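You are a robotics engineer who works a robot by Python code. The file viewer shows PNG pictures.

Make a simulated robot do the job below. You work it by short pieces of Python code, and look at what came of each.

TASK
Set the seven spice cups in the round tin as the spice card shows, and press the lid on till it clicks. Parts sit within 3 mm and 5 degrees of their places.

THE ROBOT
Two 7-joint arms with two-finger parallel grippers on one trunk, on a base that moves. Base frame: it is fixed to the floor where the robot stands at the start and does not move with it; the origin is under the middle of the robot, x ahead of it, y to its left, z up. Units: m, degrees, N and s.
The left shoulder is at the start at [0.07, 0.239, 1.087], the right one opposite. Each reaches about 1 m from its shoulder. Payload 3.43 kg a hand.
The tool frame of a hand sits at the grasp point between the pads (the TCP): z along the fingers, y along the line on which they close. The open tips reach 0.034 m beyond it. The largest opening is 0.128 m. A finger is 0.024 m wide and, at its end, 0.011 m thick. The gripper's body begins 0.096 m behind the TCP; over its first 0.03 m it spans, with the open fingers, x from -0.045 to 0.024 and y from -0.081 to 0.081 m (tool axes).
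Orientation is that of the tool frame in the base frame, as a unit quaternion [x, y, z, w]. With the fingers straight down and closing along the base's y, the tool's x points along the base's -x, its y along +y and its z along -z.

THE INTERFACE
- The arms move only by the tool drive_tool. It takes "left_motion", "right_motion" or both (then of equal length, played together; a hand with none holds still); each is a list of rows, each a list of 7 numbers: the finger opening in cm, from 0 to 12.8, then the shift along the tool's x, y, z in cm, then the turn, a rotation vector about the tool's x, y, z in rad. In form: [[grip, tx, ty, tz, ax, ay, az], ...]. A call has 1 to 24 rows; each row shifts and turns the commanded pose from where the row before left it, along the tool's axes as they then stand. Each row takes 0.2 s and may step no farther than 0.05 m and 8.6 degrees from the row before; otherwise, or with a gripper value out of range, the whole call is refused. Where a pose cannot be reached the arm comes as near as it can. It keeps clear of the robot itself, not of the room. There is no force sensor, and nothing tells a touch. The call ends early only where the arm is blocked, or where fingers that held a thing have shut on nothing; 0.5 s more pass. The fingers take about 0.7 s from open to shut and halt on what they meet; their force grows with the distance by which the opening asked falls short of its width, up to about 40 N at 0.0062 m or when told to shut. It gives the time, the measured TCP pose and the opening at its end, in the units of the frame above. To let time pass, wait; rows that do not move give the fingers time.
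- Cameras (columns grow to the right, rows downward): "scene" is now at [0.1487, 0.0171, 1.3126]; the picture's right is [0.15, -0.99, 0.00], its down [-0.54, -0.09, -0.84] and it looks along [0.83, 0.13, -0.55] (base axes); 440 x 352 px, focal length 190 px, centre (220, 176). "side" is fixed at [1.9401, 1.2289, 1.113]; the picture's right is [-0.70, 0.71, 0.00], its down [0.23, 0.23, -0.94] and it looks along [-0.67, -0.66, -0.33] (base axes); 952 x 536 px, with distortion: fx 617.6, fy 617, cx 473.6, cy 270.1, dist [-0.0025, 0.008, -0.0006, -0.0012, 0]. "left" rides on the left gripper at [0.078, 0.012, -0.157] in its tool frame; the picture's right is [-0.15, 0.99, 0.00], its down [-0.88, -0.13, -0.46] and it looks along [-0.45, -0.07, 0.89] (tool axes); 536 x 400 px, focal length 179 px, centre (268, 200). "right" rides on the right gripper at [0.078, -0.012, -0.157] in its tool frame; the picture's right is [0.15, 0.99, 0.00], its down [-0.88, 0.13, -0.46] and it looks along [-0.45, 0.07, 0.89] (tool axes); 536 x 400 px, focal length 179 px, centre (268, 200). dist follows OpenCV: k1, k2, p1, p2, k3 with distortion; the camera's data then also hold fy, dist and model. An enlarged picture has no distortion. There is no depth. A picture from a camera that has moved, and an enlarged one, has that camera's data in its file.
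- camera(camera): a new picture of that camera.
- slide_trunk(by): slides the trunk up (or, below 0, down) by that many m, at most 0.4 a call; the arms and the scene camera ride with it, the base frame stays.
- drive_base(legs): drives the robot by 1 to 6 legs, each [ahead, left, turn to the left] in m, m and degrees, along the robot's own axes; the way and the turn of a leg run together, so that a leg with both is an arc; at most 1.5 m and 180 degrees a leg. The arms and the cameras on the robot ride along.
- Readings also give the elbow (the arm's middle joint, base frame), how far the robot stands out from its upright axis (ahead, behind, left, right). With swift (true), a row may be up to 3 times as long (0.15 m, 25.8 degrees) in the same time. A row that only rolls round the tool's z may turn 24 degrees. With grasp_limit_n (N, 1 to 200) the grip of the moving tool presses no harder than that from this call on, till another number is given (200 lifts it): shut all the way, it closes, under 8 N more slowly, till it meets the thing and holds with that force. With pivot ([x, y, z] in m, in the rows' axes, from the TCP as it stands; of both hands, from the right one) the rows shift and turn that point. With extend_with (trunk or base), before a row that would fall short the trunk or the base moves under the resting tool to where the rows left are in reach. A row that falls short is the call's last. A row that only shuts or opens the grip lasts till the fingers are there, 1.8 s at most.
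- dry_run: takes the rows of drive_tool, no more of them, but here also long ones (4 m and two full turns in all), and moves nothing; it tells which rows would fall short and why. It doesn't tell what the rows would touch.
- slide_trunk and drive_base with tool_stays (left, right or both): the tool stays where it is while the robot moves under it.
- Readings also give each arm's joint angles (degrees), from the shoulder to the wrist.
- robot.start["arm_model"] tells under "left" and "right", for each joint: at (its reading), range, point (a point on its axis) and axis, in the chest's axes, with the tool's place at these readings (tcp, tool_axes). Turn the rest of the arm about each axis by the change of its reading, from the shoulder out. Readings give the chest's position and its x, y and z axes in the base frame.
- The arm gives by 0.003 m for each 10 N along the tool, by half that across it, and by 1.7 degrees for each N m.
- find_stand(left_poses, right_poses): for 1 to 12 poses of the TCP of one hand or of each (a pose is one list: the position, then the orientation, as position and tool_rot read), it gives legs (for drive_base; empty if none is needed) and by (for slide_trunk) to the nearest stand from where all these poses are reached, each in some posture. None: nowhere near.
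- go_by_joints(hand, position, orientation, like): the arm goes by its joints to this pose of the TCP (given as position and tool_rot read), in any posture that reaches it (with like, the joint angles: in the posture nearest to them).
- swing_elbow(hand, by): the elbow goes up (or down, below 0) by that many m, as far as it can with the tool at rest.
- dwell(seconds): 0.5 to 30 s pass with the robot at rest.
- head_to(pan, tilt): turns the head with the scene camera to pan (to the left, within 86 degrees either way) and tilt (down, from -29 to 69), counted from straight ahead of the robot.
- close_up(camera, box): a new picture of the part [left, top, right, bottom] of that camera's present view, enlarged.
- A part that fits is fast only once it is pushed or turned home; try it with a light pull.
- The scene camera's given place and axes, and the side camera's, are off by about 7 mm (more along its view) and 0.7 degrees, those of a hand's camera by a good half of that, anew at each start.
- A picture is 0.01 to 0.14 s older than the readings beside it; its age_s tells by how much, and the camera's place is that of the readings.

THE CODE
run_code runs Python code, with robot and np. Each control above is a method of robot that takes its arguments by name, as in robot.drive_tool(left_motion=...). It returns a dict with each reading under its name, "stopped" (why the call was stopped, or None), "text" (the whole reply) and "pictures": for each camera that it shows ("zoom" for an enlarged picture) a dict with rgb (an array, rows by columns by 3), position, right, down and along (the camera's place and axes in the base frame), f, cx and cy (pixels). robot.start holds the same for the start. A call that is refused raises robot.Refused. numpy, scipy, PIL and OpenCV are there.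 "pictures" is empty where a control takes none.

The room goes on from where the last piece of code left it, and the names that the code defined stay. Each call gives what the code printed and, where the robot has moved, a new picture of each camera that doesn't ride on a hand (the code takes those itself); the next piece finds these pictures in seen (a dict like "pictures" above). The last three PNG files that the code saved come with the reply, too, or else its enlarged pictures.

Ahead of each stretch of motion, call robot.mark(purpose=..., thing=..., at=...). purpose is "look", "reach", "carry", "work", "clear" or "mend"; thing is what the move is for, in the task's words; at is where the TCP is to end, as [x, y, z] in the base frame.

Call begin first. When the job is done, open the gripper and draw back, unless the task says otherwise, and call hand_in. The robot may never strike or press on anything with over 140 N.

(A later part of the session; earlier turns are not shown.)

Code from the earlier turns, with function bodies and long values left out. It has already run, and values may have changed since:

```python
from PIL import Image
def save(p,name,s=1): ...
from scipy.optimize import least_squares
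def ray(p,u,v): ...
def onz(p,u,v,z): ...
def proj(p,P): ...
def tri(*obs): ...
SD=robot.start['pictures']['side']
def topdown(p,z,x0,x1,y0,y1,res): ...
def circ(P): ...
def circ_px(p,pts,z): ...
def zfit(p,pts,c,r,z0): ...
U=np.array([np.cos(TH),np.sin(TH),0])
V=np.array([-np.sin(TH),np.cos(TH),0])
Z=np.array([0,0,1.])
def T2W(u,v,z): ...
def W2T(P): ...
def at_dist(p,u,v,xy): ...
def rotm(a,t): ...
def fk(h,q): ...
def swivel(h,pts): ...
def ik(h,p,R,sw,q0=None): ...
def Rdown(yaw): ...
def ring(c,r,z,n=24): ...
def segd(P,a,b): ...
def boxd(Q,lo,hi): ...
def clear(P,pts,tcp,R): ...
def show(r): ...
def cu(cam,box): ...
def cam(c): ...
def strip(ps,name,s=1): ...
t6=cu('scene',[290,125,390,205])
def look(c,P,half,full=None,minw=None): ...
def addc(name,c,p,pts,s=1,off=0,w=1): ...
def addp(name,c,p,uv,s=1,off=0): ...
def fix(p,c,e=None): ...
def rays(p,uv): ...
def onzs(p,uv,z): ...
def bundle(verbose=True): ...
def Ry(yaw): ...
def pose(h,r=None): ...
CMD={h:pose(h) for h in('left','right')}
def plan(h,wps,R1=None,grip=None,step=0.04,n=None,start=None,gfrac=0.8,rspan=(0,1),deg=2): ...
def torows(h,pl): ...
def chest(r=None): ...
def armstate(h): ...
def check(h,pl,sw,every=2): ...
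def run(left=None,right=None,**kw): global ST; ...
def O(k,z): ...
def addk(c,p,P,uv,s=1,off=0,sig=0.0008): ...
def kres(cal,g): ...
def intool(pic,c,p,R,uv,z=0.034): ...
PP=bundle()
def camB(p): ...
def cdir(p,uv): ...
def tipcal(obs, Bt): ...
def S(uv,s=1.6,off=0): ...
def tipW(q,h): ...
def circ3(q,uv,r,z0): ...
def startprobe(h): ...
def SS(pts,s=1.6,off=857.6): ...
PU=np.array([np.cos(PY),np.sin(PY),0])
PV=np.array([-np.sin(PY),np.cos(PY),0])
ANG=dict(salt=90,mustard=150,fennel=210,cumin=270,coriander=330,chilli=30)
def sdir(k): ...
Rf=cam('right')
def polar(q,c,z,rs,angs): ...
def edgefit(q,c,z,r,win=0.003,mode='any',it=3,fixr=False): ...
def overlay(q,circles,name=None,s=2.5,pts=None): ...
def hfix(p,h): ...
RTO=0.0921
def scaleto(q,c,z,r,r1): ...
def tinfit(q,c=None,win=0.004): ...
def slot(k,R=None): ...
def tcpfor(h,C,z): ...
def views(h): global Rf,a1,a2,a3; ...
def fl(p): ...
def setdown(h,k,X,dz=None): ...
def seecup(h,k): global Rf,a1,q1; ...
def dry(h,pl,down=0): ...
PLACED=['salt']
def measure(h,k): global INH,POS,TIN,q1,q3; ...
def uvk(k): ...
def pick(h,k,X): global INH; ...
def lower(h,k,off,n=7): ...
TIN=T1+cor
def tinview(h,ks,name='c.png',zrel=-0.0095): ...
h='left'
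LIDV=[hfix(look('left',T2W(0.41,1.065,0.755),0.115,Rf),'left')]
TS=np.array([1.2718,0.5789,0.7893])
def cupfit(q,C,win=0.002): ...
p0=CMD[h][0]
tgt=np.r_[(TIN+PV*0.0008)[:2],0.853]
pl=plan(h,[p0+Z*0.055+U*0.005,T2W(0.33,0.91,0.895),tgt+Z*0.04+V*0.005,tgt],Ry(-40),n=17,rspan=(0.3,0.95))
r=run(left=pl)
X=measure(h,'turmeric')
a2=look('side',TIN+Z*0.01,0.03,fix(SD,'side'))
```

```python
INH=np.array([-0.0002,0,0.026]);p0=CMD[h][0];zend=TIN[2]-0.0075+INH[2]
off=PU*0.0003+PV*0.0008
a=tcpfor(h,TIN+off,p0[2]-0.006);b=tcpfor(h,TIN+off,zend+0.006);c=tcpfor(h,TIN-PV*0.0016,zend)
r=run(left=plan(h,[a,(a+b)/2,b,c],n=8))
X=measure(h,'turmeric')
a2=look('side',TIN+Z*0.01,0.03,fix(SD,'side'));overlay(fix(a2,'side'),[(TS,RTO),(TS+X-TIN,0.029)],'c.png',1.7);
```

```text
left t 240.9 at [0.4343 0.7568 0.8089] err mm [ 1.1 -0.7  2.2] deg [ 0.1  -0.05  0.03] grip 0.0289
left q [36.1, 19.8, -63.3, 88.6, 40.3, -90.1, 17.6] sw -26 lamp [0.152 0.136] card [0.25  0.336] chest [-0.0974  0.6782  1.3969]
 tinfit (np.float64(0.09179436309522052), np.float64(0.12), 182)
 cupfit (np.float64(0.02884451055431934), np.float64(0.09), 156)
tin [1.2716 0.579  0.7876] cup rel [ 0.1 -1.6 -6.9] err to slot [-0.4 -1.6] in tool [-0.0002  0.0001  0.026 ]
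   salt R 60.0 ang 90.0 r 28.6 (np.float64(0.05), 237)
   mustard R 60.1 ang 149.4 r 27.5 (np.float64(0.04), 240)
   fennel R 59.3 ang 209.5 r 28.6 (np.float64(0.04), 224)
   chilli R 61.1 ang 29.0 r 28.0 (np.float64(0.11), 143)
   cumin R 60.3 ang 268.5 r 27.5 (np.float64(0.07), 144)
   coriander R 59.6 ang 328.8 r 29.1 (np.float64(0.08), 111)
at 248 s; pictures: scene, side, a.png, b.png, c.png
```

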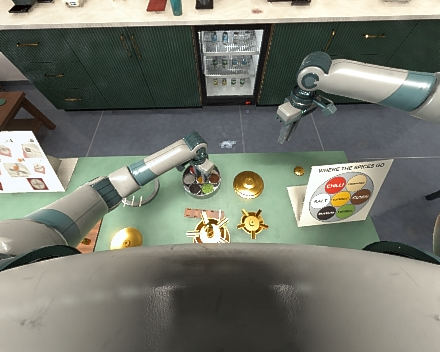

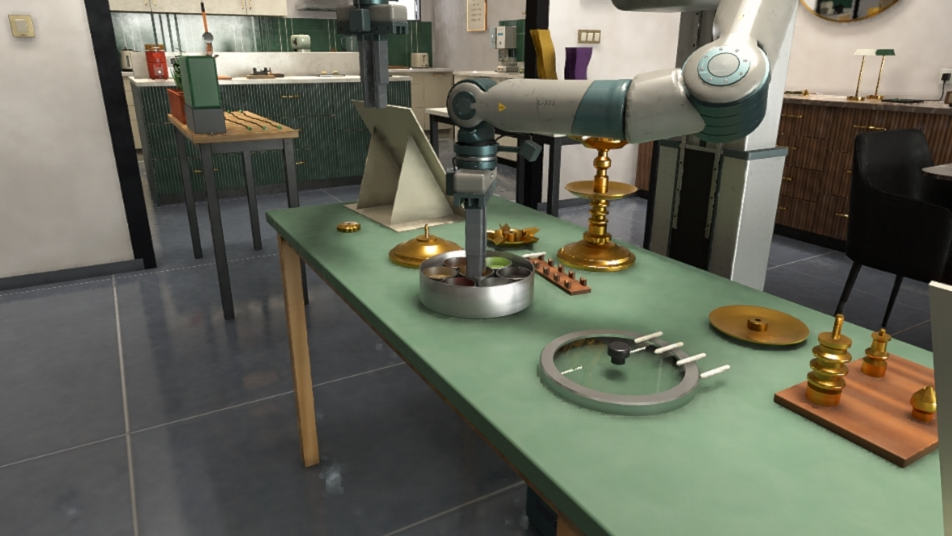

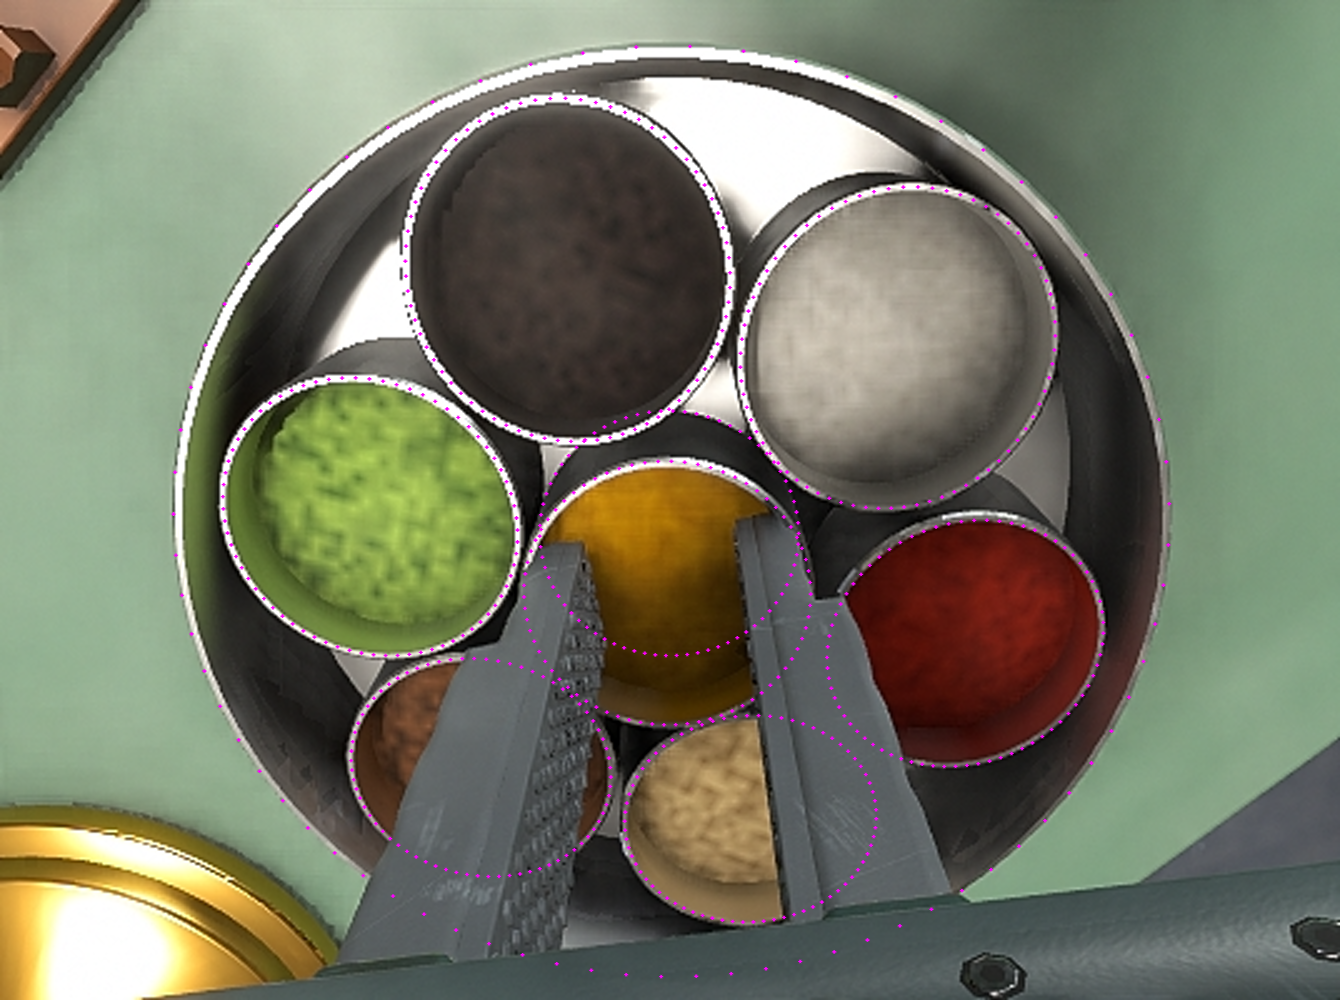

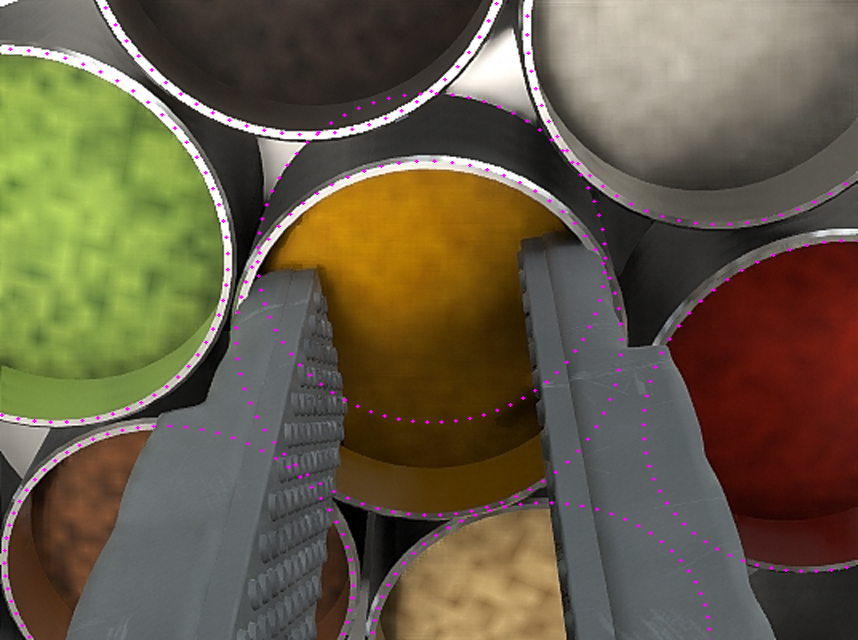

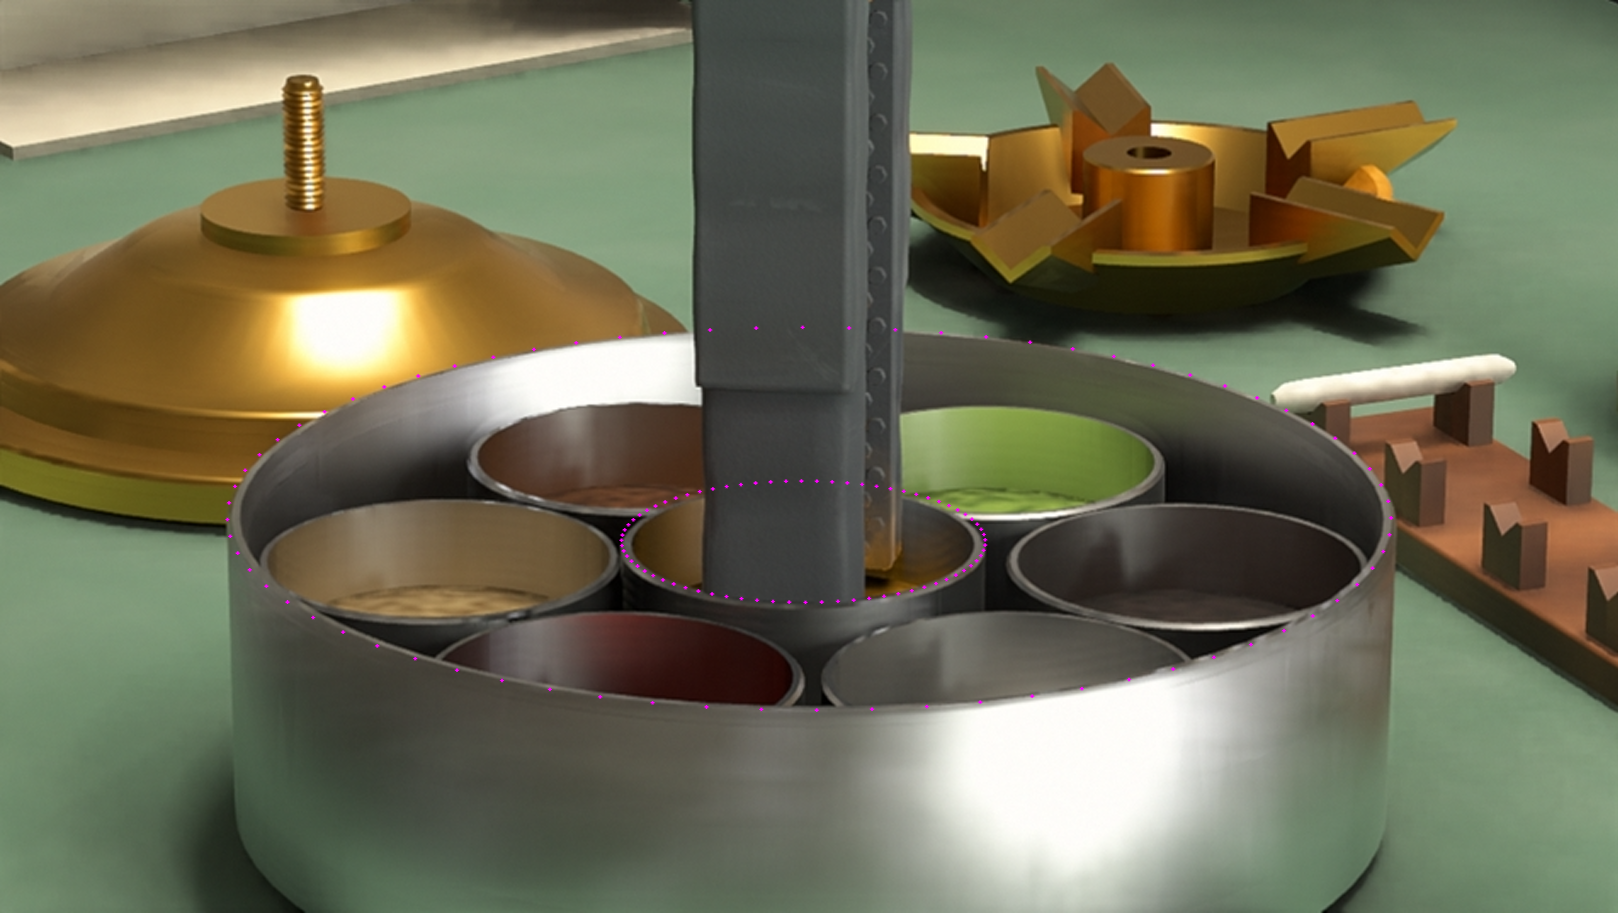

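```python
r=setdown(h,'turmeric',X,dz=-0.0022);assert r['left_gripper_width']<0.018
PLACED.append('turmeric')
overlay(LIDV[0],[],'a.png',2.5);overlay(LIDV[1],[],'b.png',2.5)
c4=fix(cu('side',[530,320,710,421]),'side');overlay(c4,[],'c.png',1.7);
```

```text
set [ 0.4  1.6 -2.2]
left t 249.7 at [0.4334 0.757  0.8077] err mm [-0.1 -1.9  3.2] deg [0.21 0.15 0.08] grip 0.015
left q [36.0, 19.9, -63.3, 88.3, 40.3, -89.8, 17.4] sw -26 lamp [0.152 0.136] card [0.249 0.336] chest [-0.0975  0.6782  1.3969]
at 250 s; pictures: scene, side, a.png, b.png, c.png
```

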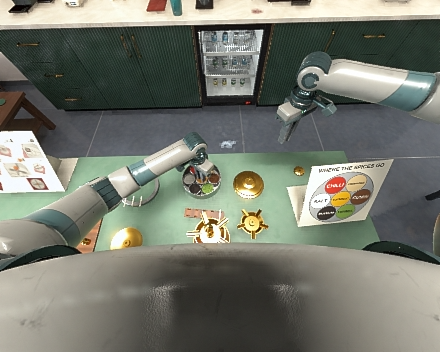

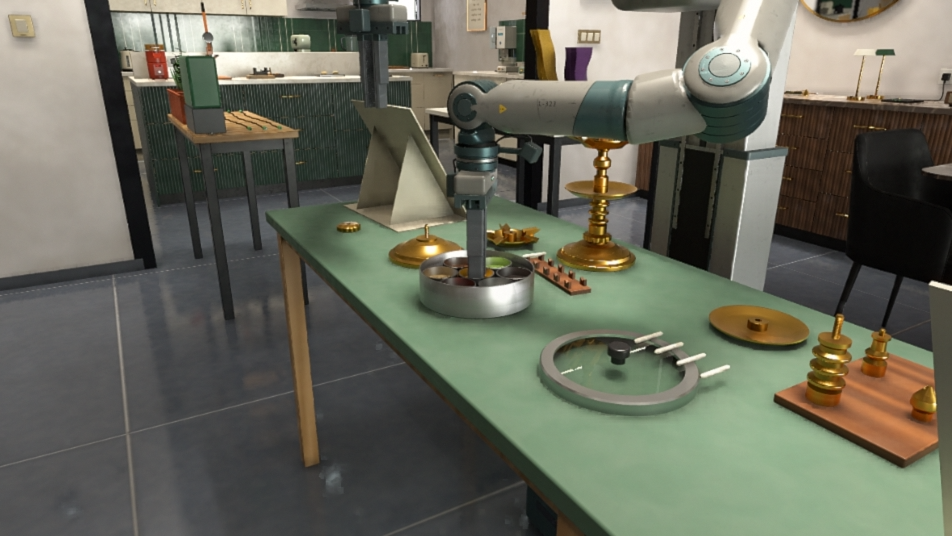

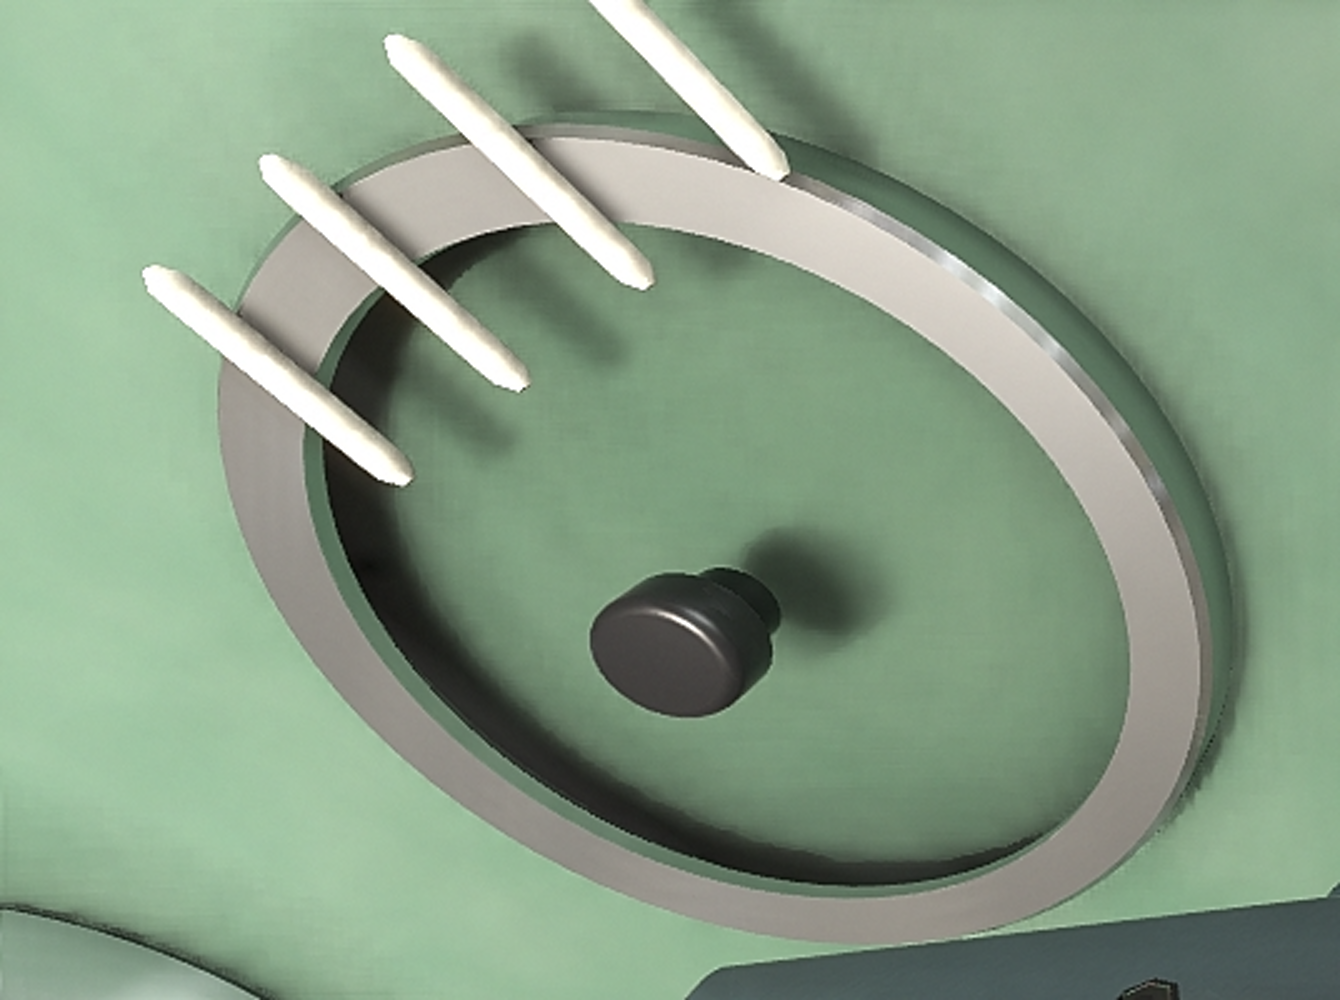

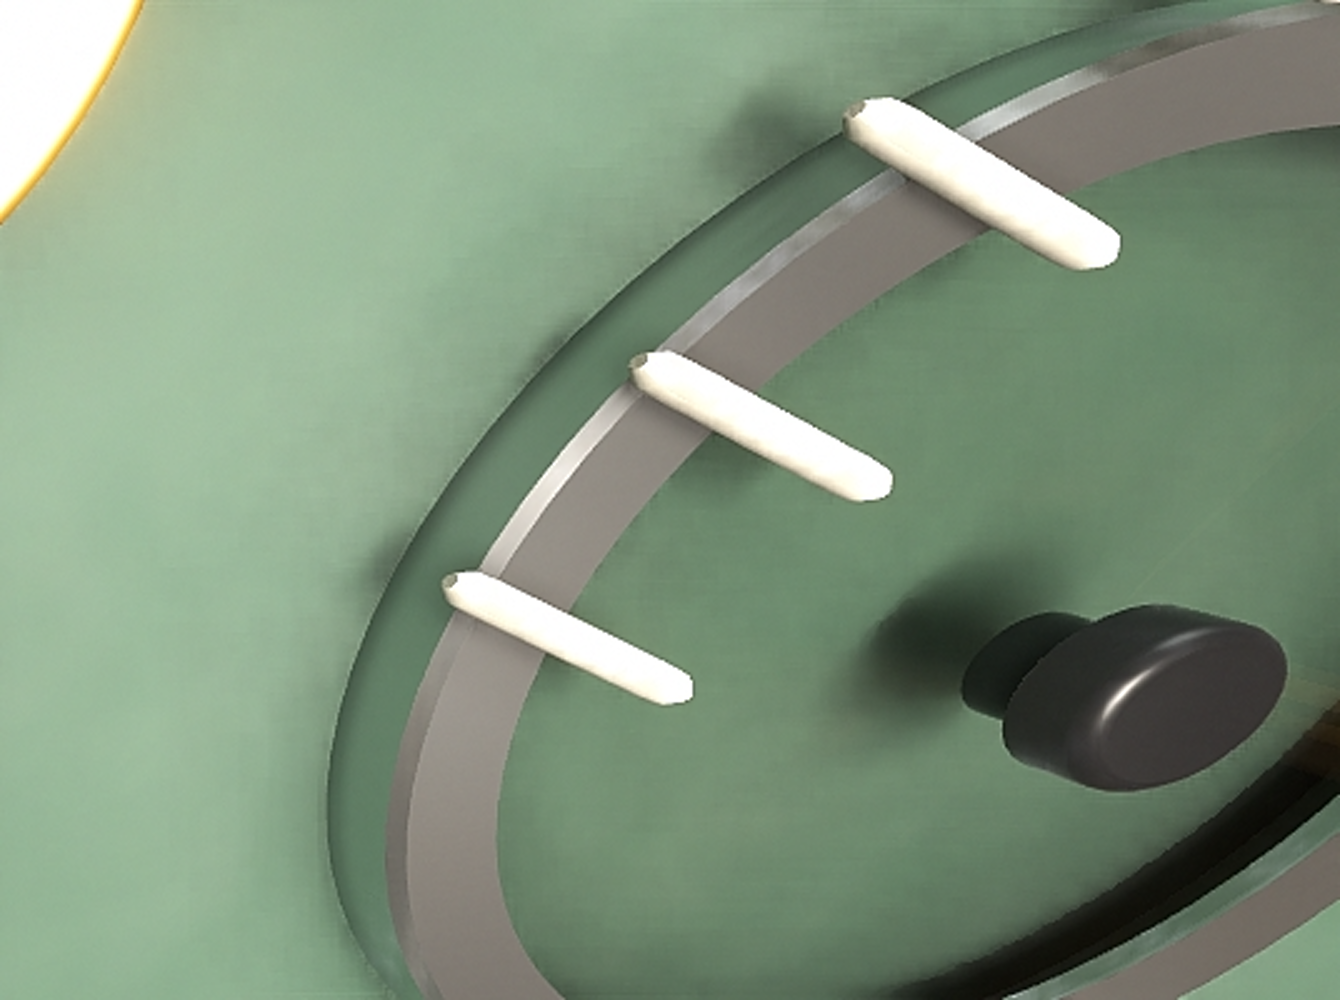

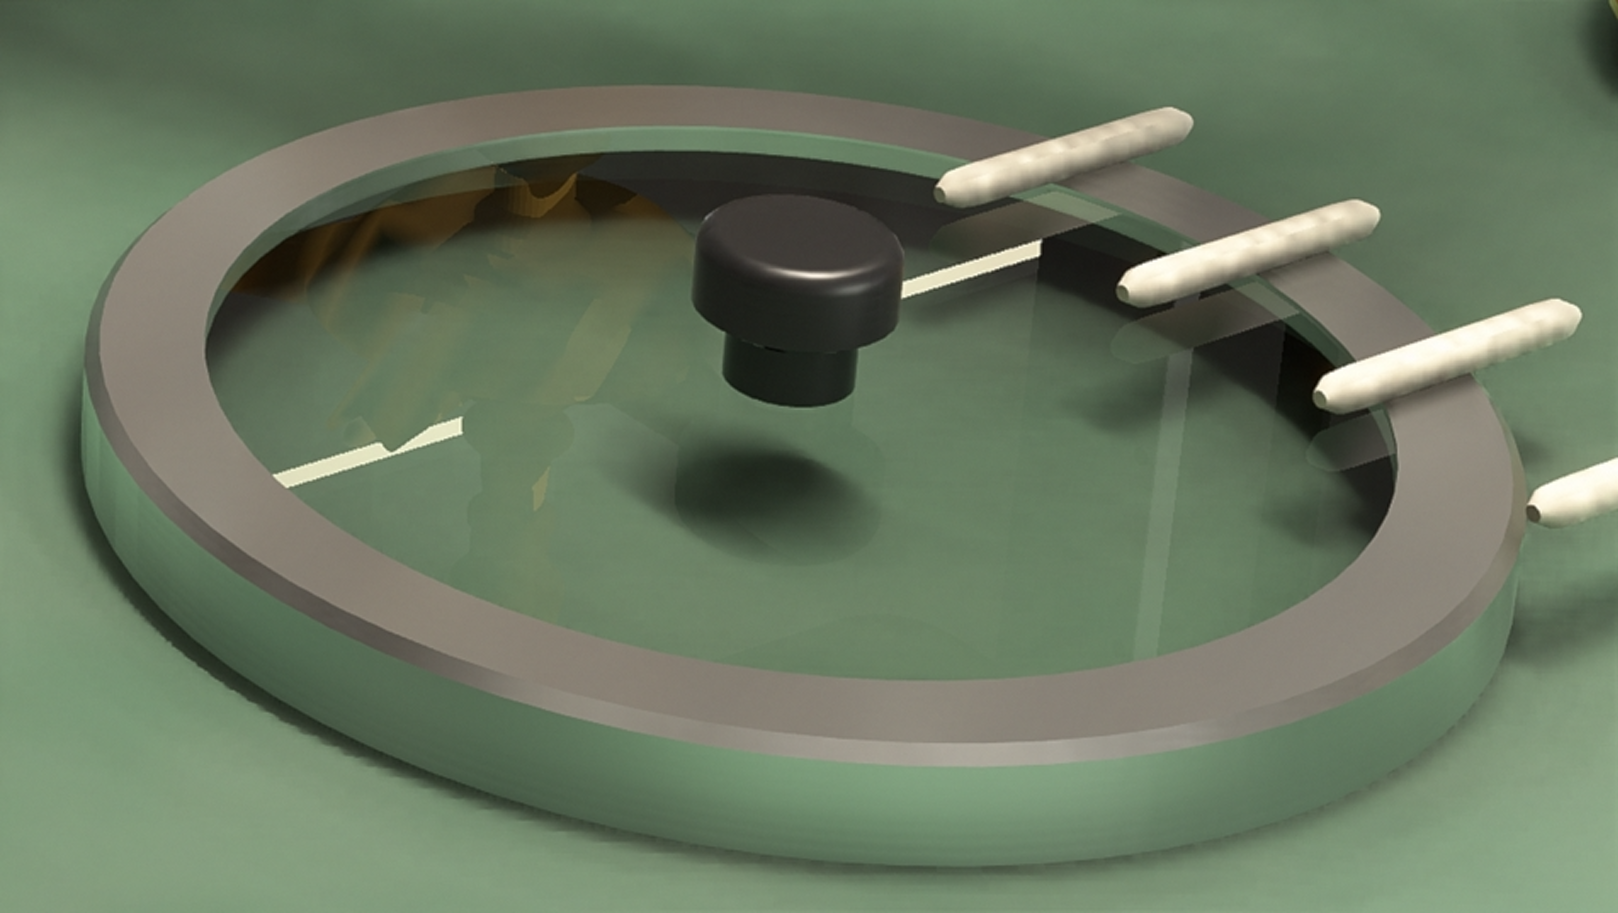

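```python
def mvcirc(obs,x0,fixc=None):
    def f(x):
        c=x[:2] if fixc is None else fixc
        return np.concatenate([np.linalg.norm(onzs(q,uv,x[2])[:,:2]-c,axis=1)-x[3] for q,uv in obs])
    s=least_squares(f,x0,x_scale=0.001);return s.x,np.std(s.fun)
inA=SS([(303,455),(330,345),(450,246),(570,221),(700,238),(900,321),(1060,472),(1131,660),(1100,778),(1000,866),(845,897),(700,870),(500,752),(360,602)],2.5,0)
inB=SS([(1330,126),(1150,160),(900,284),(650,490),(512,722),(497,840),(540,972)],2.5,0)
inS=SS([(205,350),(300,207),(450,148),(670,126),(900,150),(1397,470),(1300,600),(1150,660),(940,681),(700,656),(480,592),(280,481)],1.7,0)
x,e=mvcirc([(LIDV[0],inA),(LIDV[1],inB)],[1.33,0.88,0.755,0.08]);print('two hand views',x,e)
x,e=mvcirc([(LIDV[0],inA),(LIDV[1],inB),(c4,inS)],[1.33,0.88,0.755,0.08]);print('all',x,e,W2T(x[:3]));LID=x[:3].copy();RLI=x[3]
cs,rs_,_=circ(onzs(c4,inS,LID[2]));print('side',cs,rs_)
print('top outer',circ(onzs(c4,SS([(100,350),(650,85),(1510,500),(940,743),(500,669),(1300,684)],1.7,0),LID[2])))
for rr in(0.095,0.096,0.097): print(rr,'chamfer',zfit(c4,SS([(940,766),(500,694),(1300,708)],1.7,0),cs,rr,0.75),'bottom',zfit(c4,SS([(940,865),(500,790),(1300,805)],1.7,0),cs,rr,0.74),proj(c4,ring(cs,rr,0.75,720))[:,0].min()*1.7,proj(c4,ring(cs,rr,0.75,720))[:,0].max()*1.7)
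K,e=tri((LIDV[0],660/2.5,660/2.5),(LIDV[1],1192/2.5,707/2.5),(c4,800/1.7,236/1.7));print('knob top',K,e)
for nm,uv in dict(L=(693,280),R=(904,275),neckL=(723,365),neckR=(856,375),base=(789,373),headbot=(797,300),top=(800,236)).items():
    P=at_dist(c4,uv[0]/1.7,uv[1]/1.7,cs);print(nm,P[2],np.linalg.norm(P[:2]-cs))
for a,b,c_ in[((146,272),(449,583),(1190,120)),((408,480),(690,692),(940,194)),((263,161),(637,365),(1378,212)),((525,385),(889,486),(1123,294)),((389,40),(853,116),(1579,313)),((650,284),(1117,250),(1320,397))]:
    P,e=tri((LIDV[0],a[0]/2.5,a[1]/2.5),(LIDV[1],b[0]/2.5,b[1]/2.5),(c4,c_[0]/1.7,c_[1]/1.7));print('wick',W2T(P),e)
```

```text
two hand views [1.3307 0.8809 0.752  0.0796] 0.0011102179386943756
all [1.3305 0.8812 0.7525 0.0796] 0.0009977525535126298 [0.4135 1.066  0.7525]
side [1.3301 0.8812] 0.07992723090928923
top outer (array([1.33  , 0.8807]), np.float64(0.09450133005861998), np.float64(0.0005196093801950984))
0.095 chamfer (np.float64(0.7496709566883576), np.float64(0.0006988943175394645)) bottom (np.float64(0.7357463239982991), np.float64(0.0004691096967944678)) 97.6802535976991 1513.0866686574382
0.096 chamfer (np.float64(0.7503490837462148), np.float64(0.0008435525737975445)) bottom (np.float64(0.7364509650349637), np.float64(0.0005625511843449098)) 90.50641743934088 1521.0300853678757
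0.097 chamfer (np.float64(0.7510256733708954), np.float64(0.0009845580226345136)) bottom (np.float64(0.7371540795980118), np.float64(0.0006742171991934467)) 83.32854688206011 1528.9801324544235
knob top [1.3302 0.8812 0.7743] [0.0004, 0.0003, 0.0004]
L 0.765394630118987 0.01395675641921027
R 0.7697923597625556 0.014019513862892899
neckL 0.7529370141181092 0.008979390964694122
neckR 0.7538101257781683 0.008921283130506368
base 0.7529065948626321 3.374433928160385e-05
headbot 0.7641721694097643 0.00017165710240413744
top 0.773889430119057 0.0001817436987181813
wick [0.3105 1.0411 0.7574] [0.0004, 0.0007, 0.001]
wick [0.3607 1.0411 0.7573] [0.0005, 0.0006, 0.0005]
wick [0.311  1.0772 0.7575] [0.0002, 0.0011, 0.0012]
wick [0.3613 1.0774 0.7572] [0.0006, 0.0007, 0.0006]
wick [0.3117 1.1133 0.7573] [0.0004, 0.0016, 0.0013]
wick [0.3618 1.1136 0.7575] [0.0006, 0.0006, 0.0004]
at 250 s; pictures: none, as the robot has not moved
```

```python
LID=np.array([1.3303,0.8812,0.7527]);p0=CMD[h][0];tgt=np.r_[LID[:2],0.820]
robot.mark(purpose='reach',thing='lid',at=fl(np.r_[LID[:2],0.79]))
pl=plan(h,[p0+Z*0.03,p0+Z*0.065,tgt+Z*0.05-V*0.02,tgt],n=13)
pl=[(1.5 if i<4 else min(5.0,1.5+0.7*(i-3)),p,R) for i,(g,p,R) in enumerate(pl)]
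print([round(p[2],3) for g,p,R in pl]);check(h,pl,-28,3);dry(h,pl,0.03)
r=run(left=pl)
Rf=hfix(cam(h),h);ql=hfix(look(h,LID,0.105,Rf),h);qk=hfix(look(h,LID+Z*0.02,0.04,Rf),h)
A=edgefit(ql,LID,LID[2],0.080,0.004,'any');print(A[:4],scaleto(ql,A[0],LID[2],A[1],0.080))
Image.fromarray(np.hstack([overlay(ql,[(np.r_[A[0],LID[2]],A[1])],s=1.6),overlay(qk,[(np.r_[A[0],0.772],0.014)],s=1.6)])).save('a.png')
_=tinview('right',PLACED,zrel=-0.0103)
t1=look('scene',TIN,0.11,fix(cam('scene'),'scene'));strip([t1,t6],'b.png',2)
```

```text
[np.float64(0.81), np.float64(0.828), np.float64(0.857), np.float64(0.866), np.float64(0.868), np.float64(0.87), np.float64(0.87), np.float64(0.868), np.float64(0.863), np.float64(0.853), np.float64(0.839), np.float64(0.825), np.float64(0.82)]
   [0.433  0.7589 0.8104] [ 35.  20. -61.  88.  39. -91.  16.] 0.0 lamp [0.153 0.137] card [0.248 0.338]
   [0.4303 0.7987 0.8656] [ 37.  26. -59.  98.  44. -96.  17.] 0.0 lamp [0.194 0.144] card [0.235 0.374]
   [0.4224 0.9134 0.8697] [ 33.  38. -53. 102.  48. -93.  10.] 0.0 lamp [0.252 0.191] card [0.219 0.306]
   [0.4151 1.0266 0.8534] [ 27.  48. -47.  99.  52. -85.  -2.] 0.0 lamp [0.32  0.272] card [0.224 0.214]
   [0.4133 1.066  0.82  ] [ 24.  49. -46.  93.  52. -80.  -7.] 0.0 lamp [0.337 0.302] card [0.214 0.167]
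every row is in reach
left t 253.4 at [0.4126 1.0623 0.8213] err mm [-1.6 -3.4  1.3] deg [-0.05 -0.1  -0.07] grip 0.0496
left q [28.1, 51.9, -53.2, 95.1, 54.3, -76.7, -3.5] sw -23 lamp [0.337 0.298] card [0.222 0.17 ] chest [-0.0974  0.6782  1.3956]
(array([1.3324, 0.8818]), np.float64(0.07995952618966583), np.float64(0.1), 181) [1.3324 0.8818 0.7526]
 tinfit (np.float64(0.09334091737882776), np.float64(0.21), 192)
tin by right [1.2699 0.58   0.7932]
   salt R 59.5 ang 90.6 r 28.8 (np.float64(0.21), 188)
   mustard R 60.9 ang 148.4 r 28.1 (np.float64(0.19), 199)
   fennel R 58.9 ang 209.2 r 28.7 (np.float64(0.11), 197)
   chilli R 59.6 ang 29.9 r 29.1 (np.float64(0.22), 229)
   cumin R 59.6 ang 269.2 r 27.9 (np.float64(0.16), 161)
   coriander R 59.3 ang 328.2 r 29.0 (np.float64(0.17), 195)
   turmeric R 0.9 ang 319.2 r 29.0 (np.float64(0.24), 206)
at 253 s; pictures: scene, side, a.png, c.png, b.png
```

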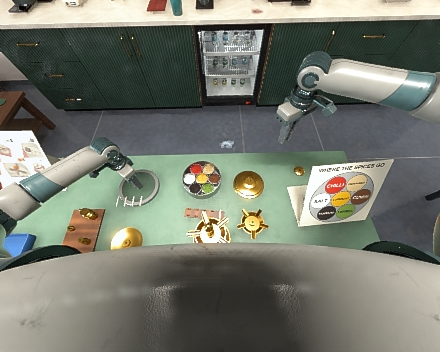

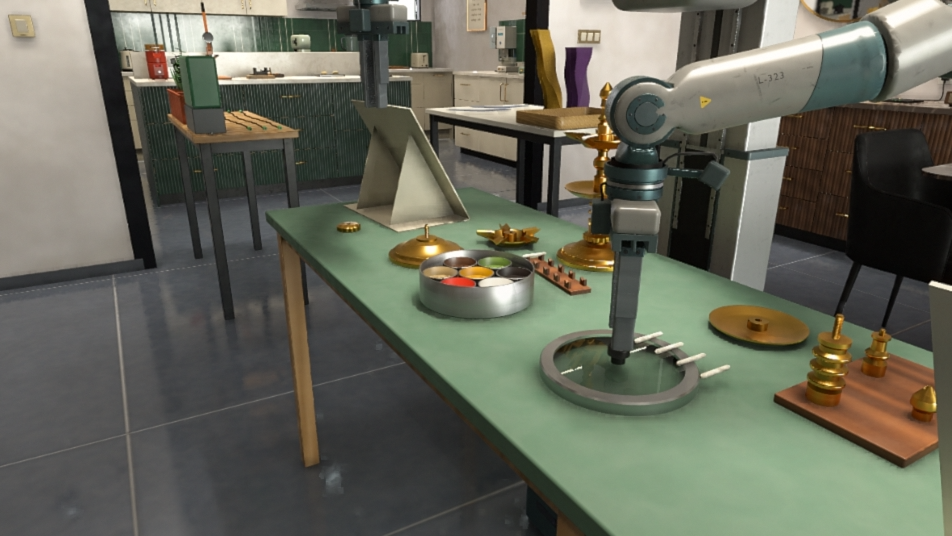

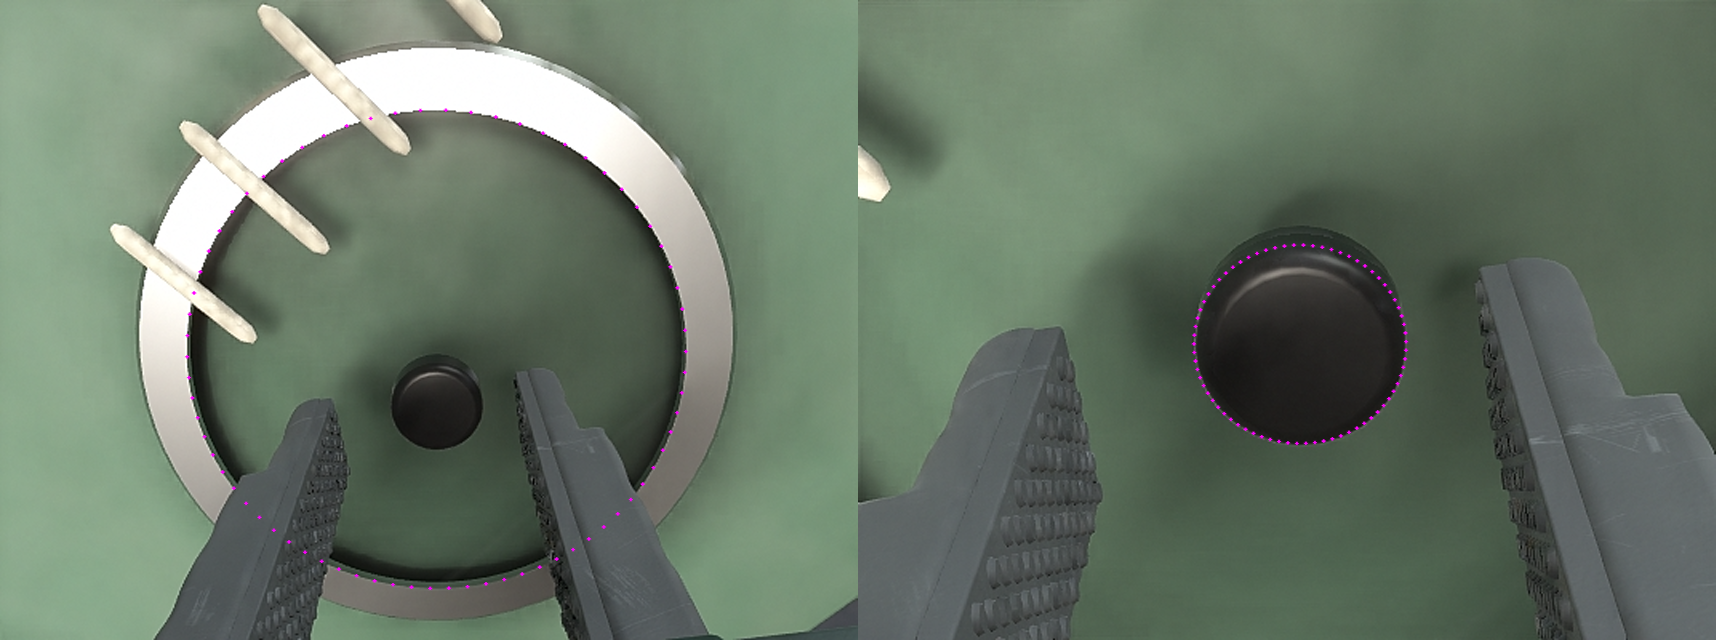

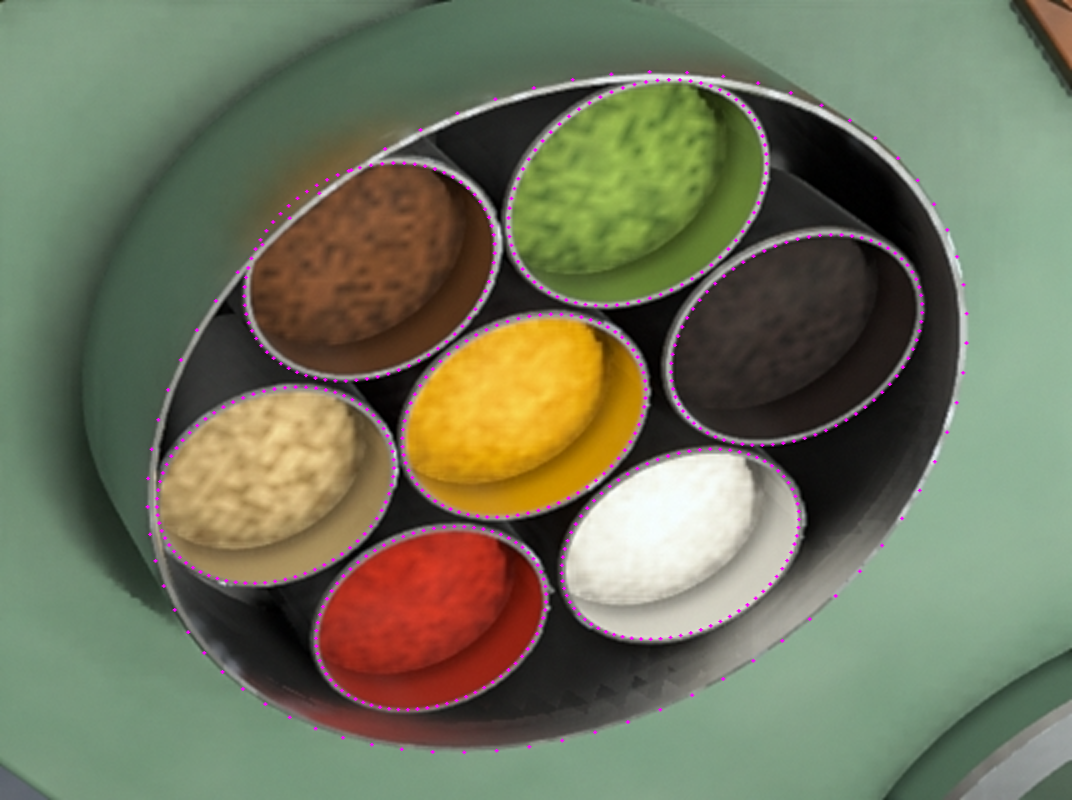

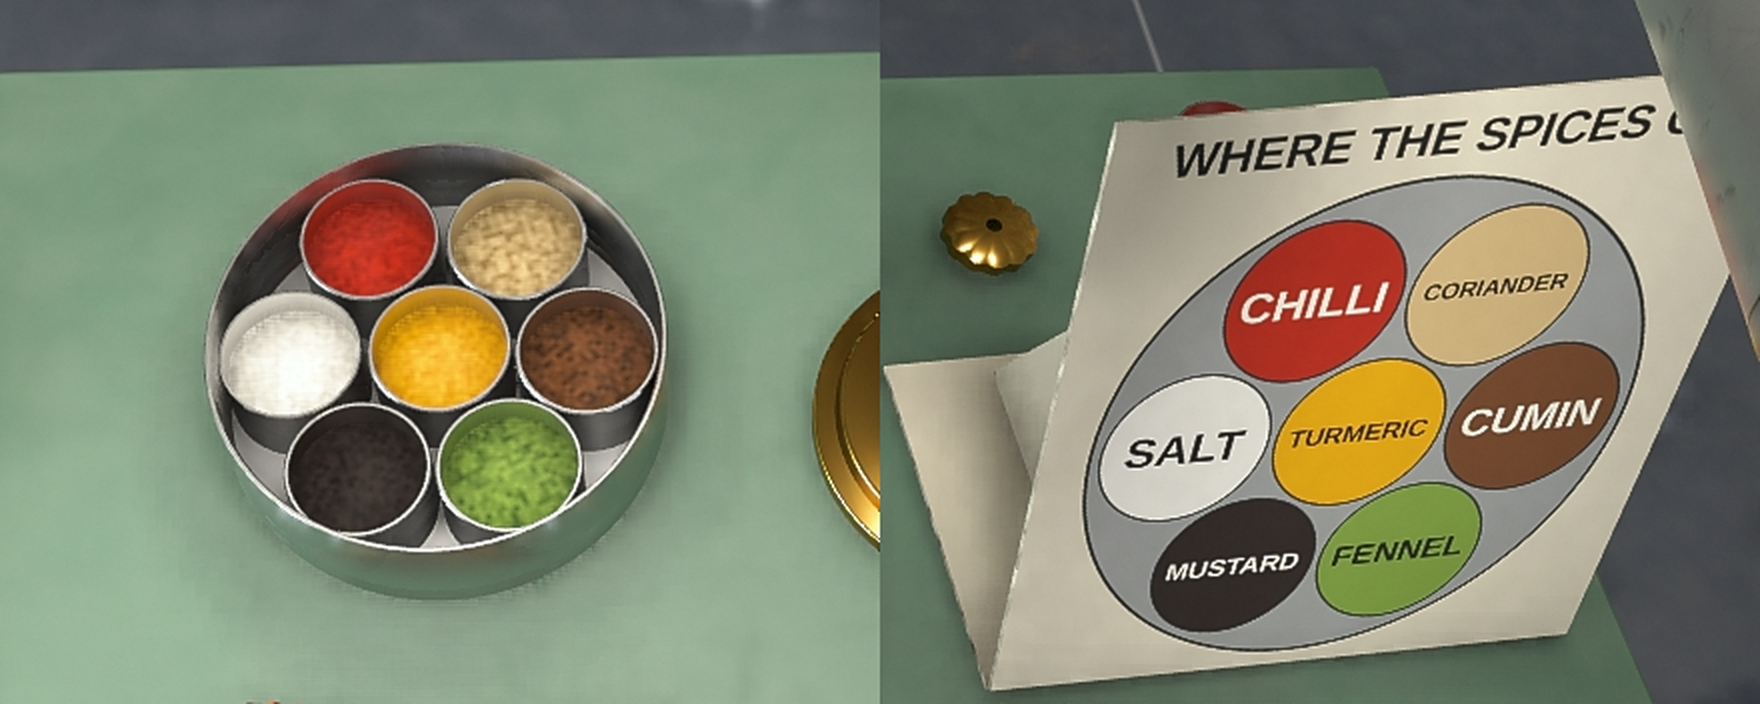

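```python
LID=np.array([1.3324,0.8818,0.7526]);R=CMD[h][1];tgt=np.r_[LID[:2],0.7893]
pl=plan(h,[tgt+Z*0.018,tgt+Z*0.0005],grip=4.0,n=4)+[(4.0,tgt,R),(0,tgt,R)]
r=run(left=pl,grasp_limit_n=200);assert 0.022<r['left_gripper_width']<0.030
robot.mark(purpose='carry',thing='lid',at=fl(np.r_[TIN[:2],0.83]))
r=run(left=plan(h,[tgt+PU*0.059],n=7))
Rf=hfix(cam(h),h);LC=CMD[h][0]-Z*0.0367;ql=hfix(look(h,LC,0.105,Rf),h)
A=edgefit(ql,LC,LC[2],0.080,0.003,'any');print(A[:4],R.T@(scaleto(ql,A[0],LC[2],A[1],0.080)-CMD[h][0]))
Image.fromarray(np.hstack([overlay(Rf,[],s=1.6),overlay(ql,[(np.r_[A[0],LC[2]],A[1])],s=1.6)])).save('a.png')
c5=fix(cu('side',[490,310,750,456]),'side');overlay(c5,[(PP['w%d'%i],0.0002) for i in range(6)],'b.png',1.7);
```

```text
left t 255.1 at [0.4144 1.0652 0.7916] err mm [-1.3 -1.6  2.3] deg [-0.15  0.21 -0.07] grip 0.0268
left q [27.3, 49.8, -53.9, 90.3, 53.3, -73.9, -5.7] sw -23 lamp [0.332 0.301] card [0.203 0.15 ] chest [-0.0974  0.6782  1.3956]
left t 256.9 at [0.4747 1.0631 0.7912] err mm [-0.4 -3.3  1.9] deg [-0.1   0.31 -0.07] grip 0.0268
left q [33.5, 44.0, -53.8, 78.9, 54.7, -75.1, -12.1] sw -26 lamp [0.33  0.339] card [0.214 0.191] chest [-0.097   0.678   1.3956]
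(array([1.3893, 0.8667]), np.float64(0.07979081767421486), np.float64(0.09), 183) [0.0002 0.0002 0.0372]
at 257 s; pictures: scene, side, a.png, b.png
```

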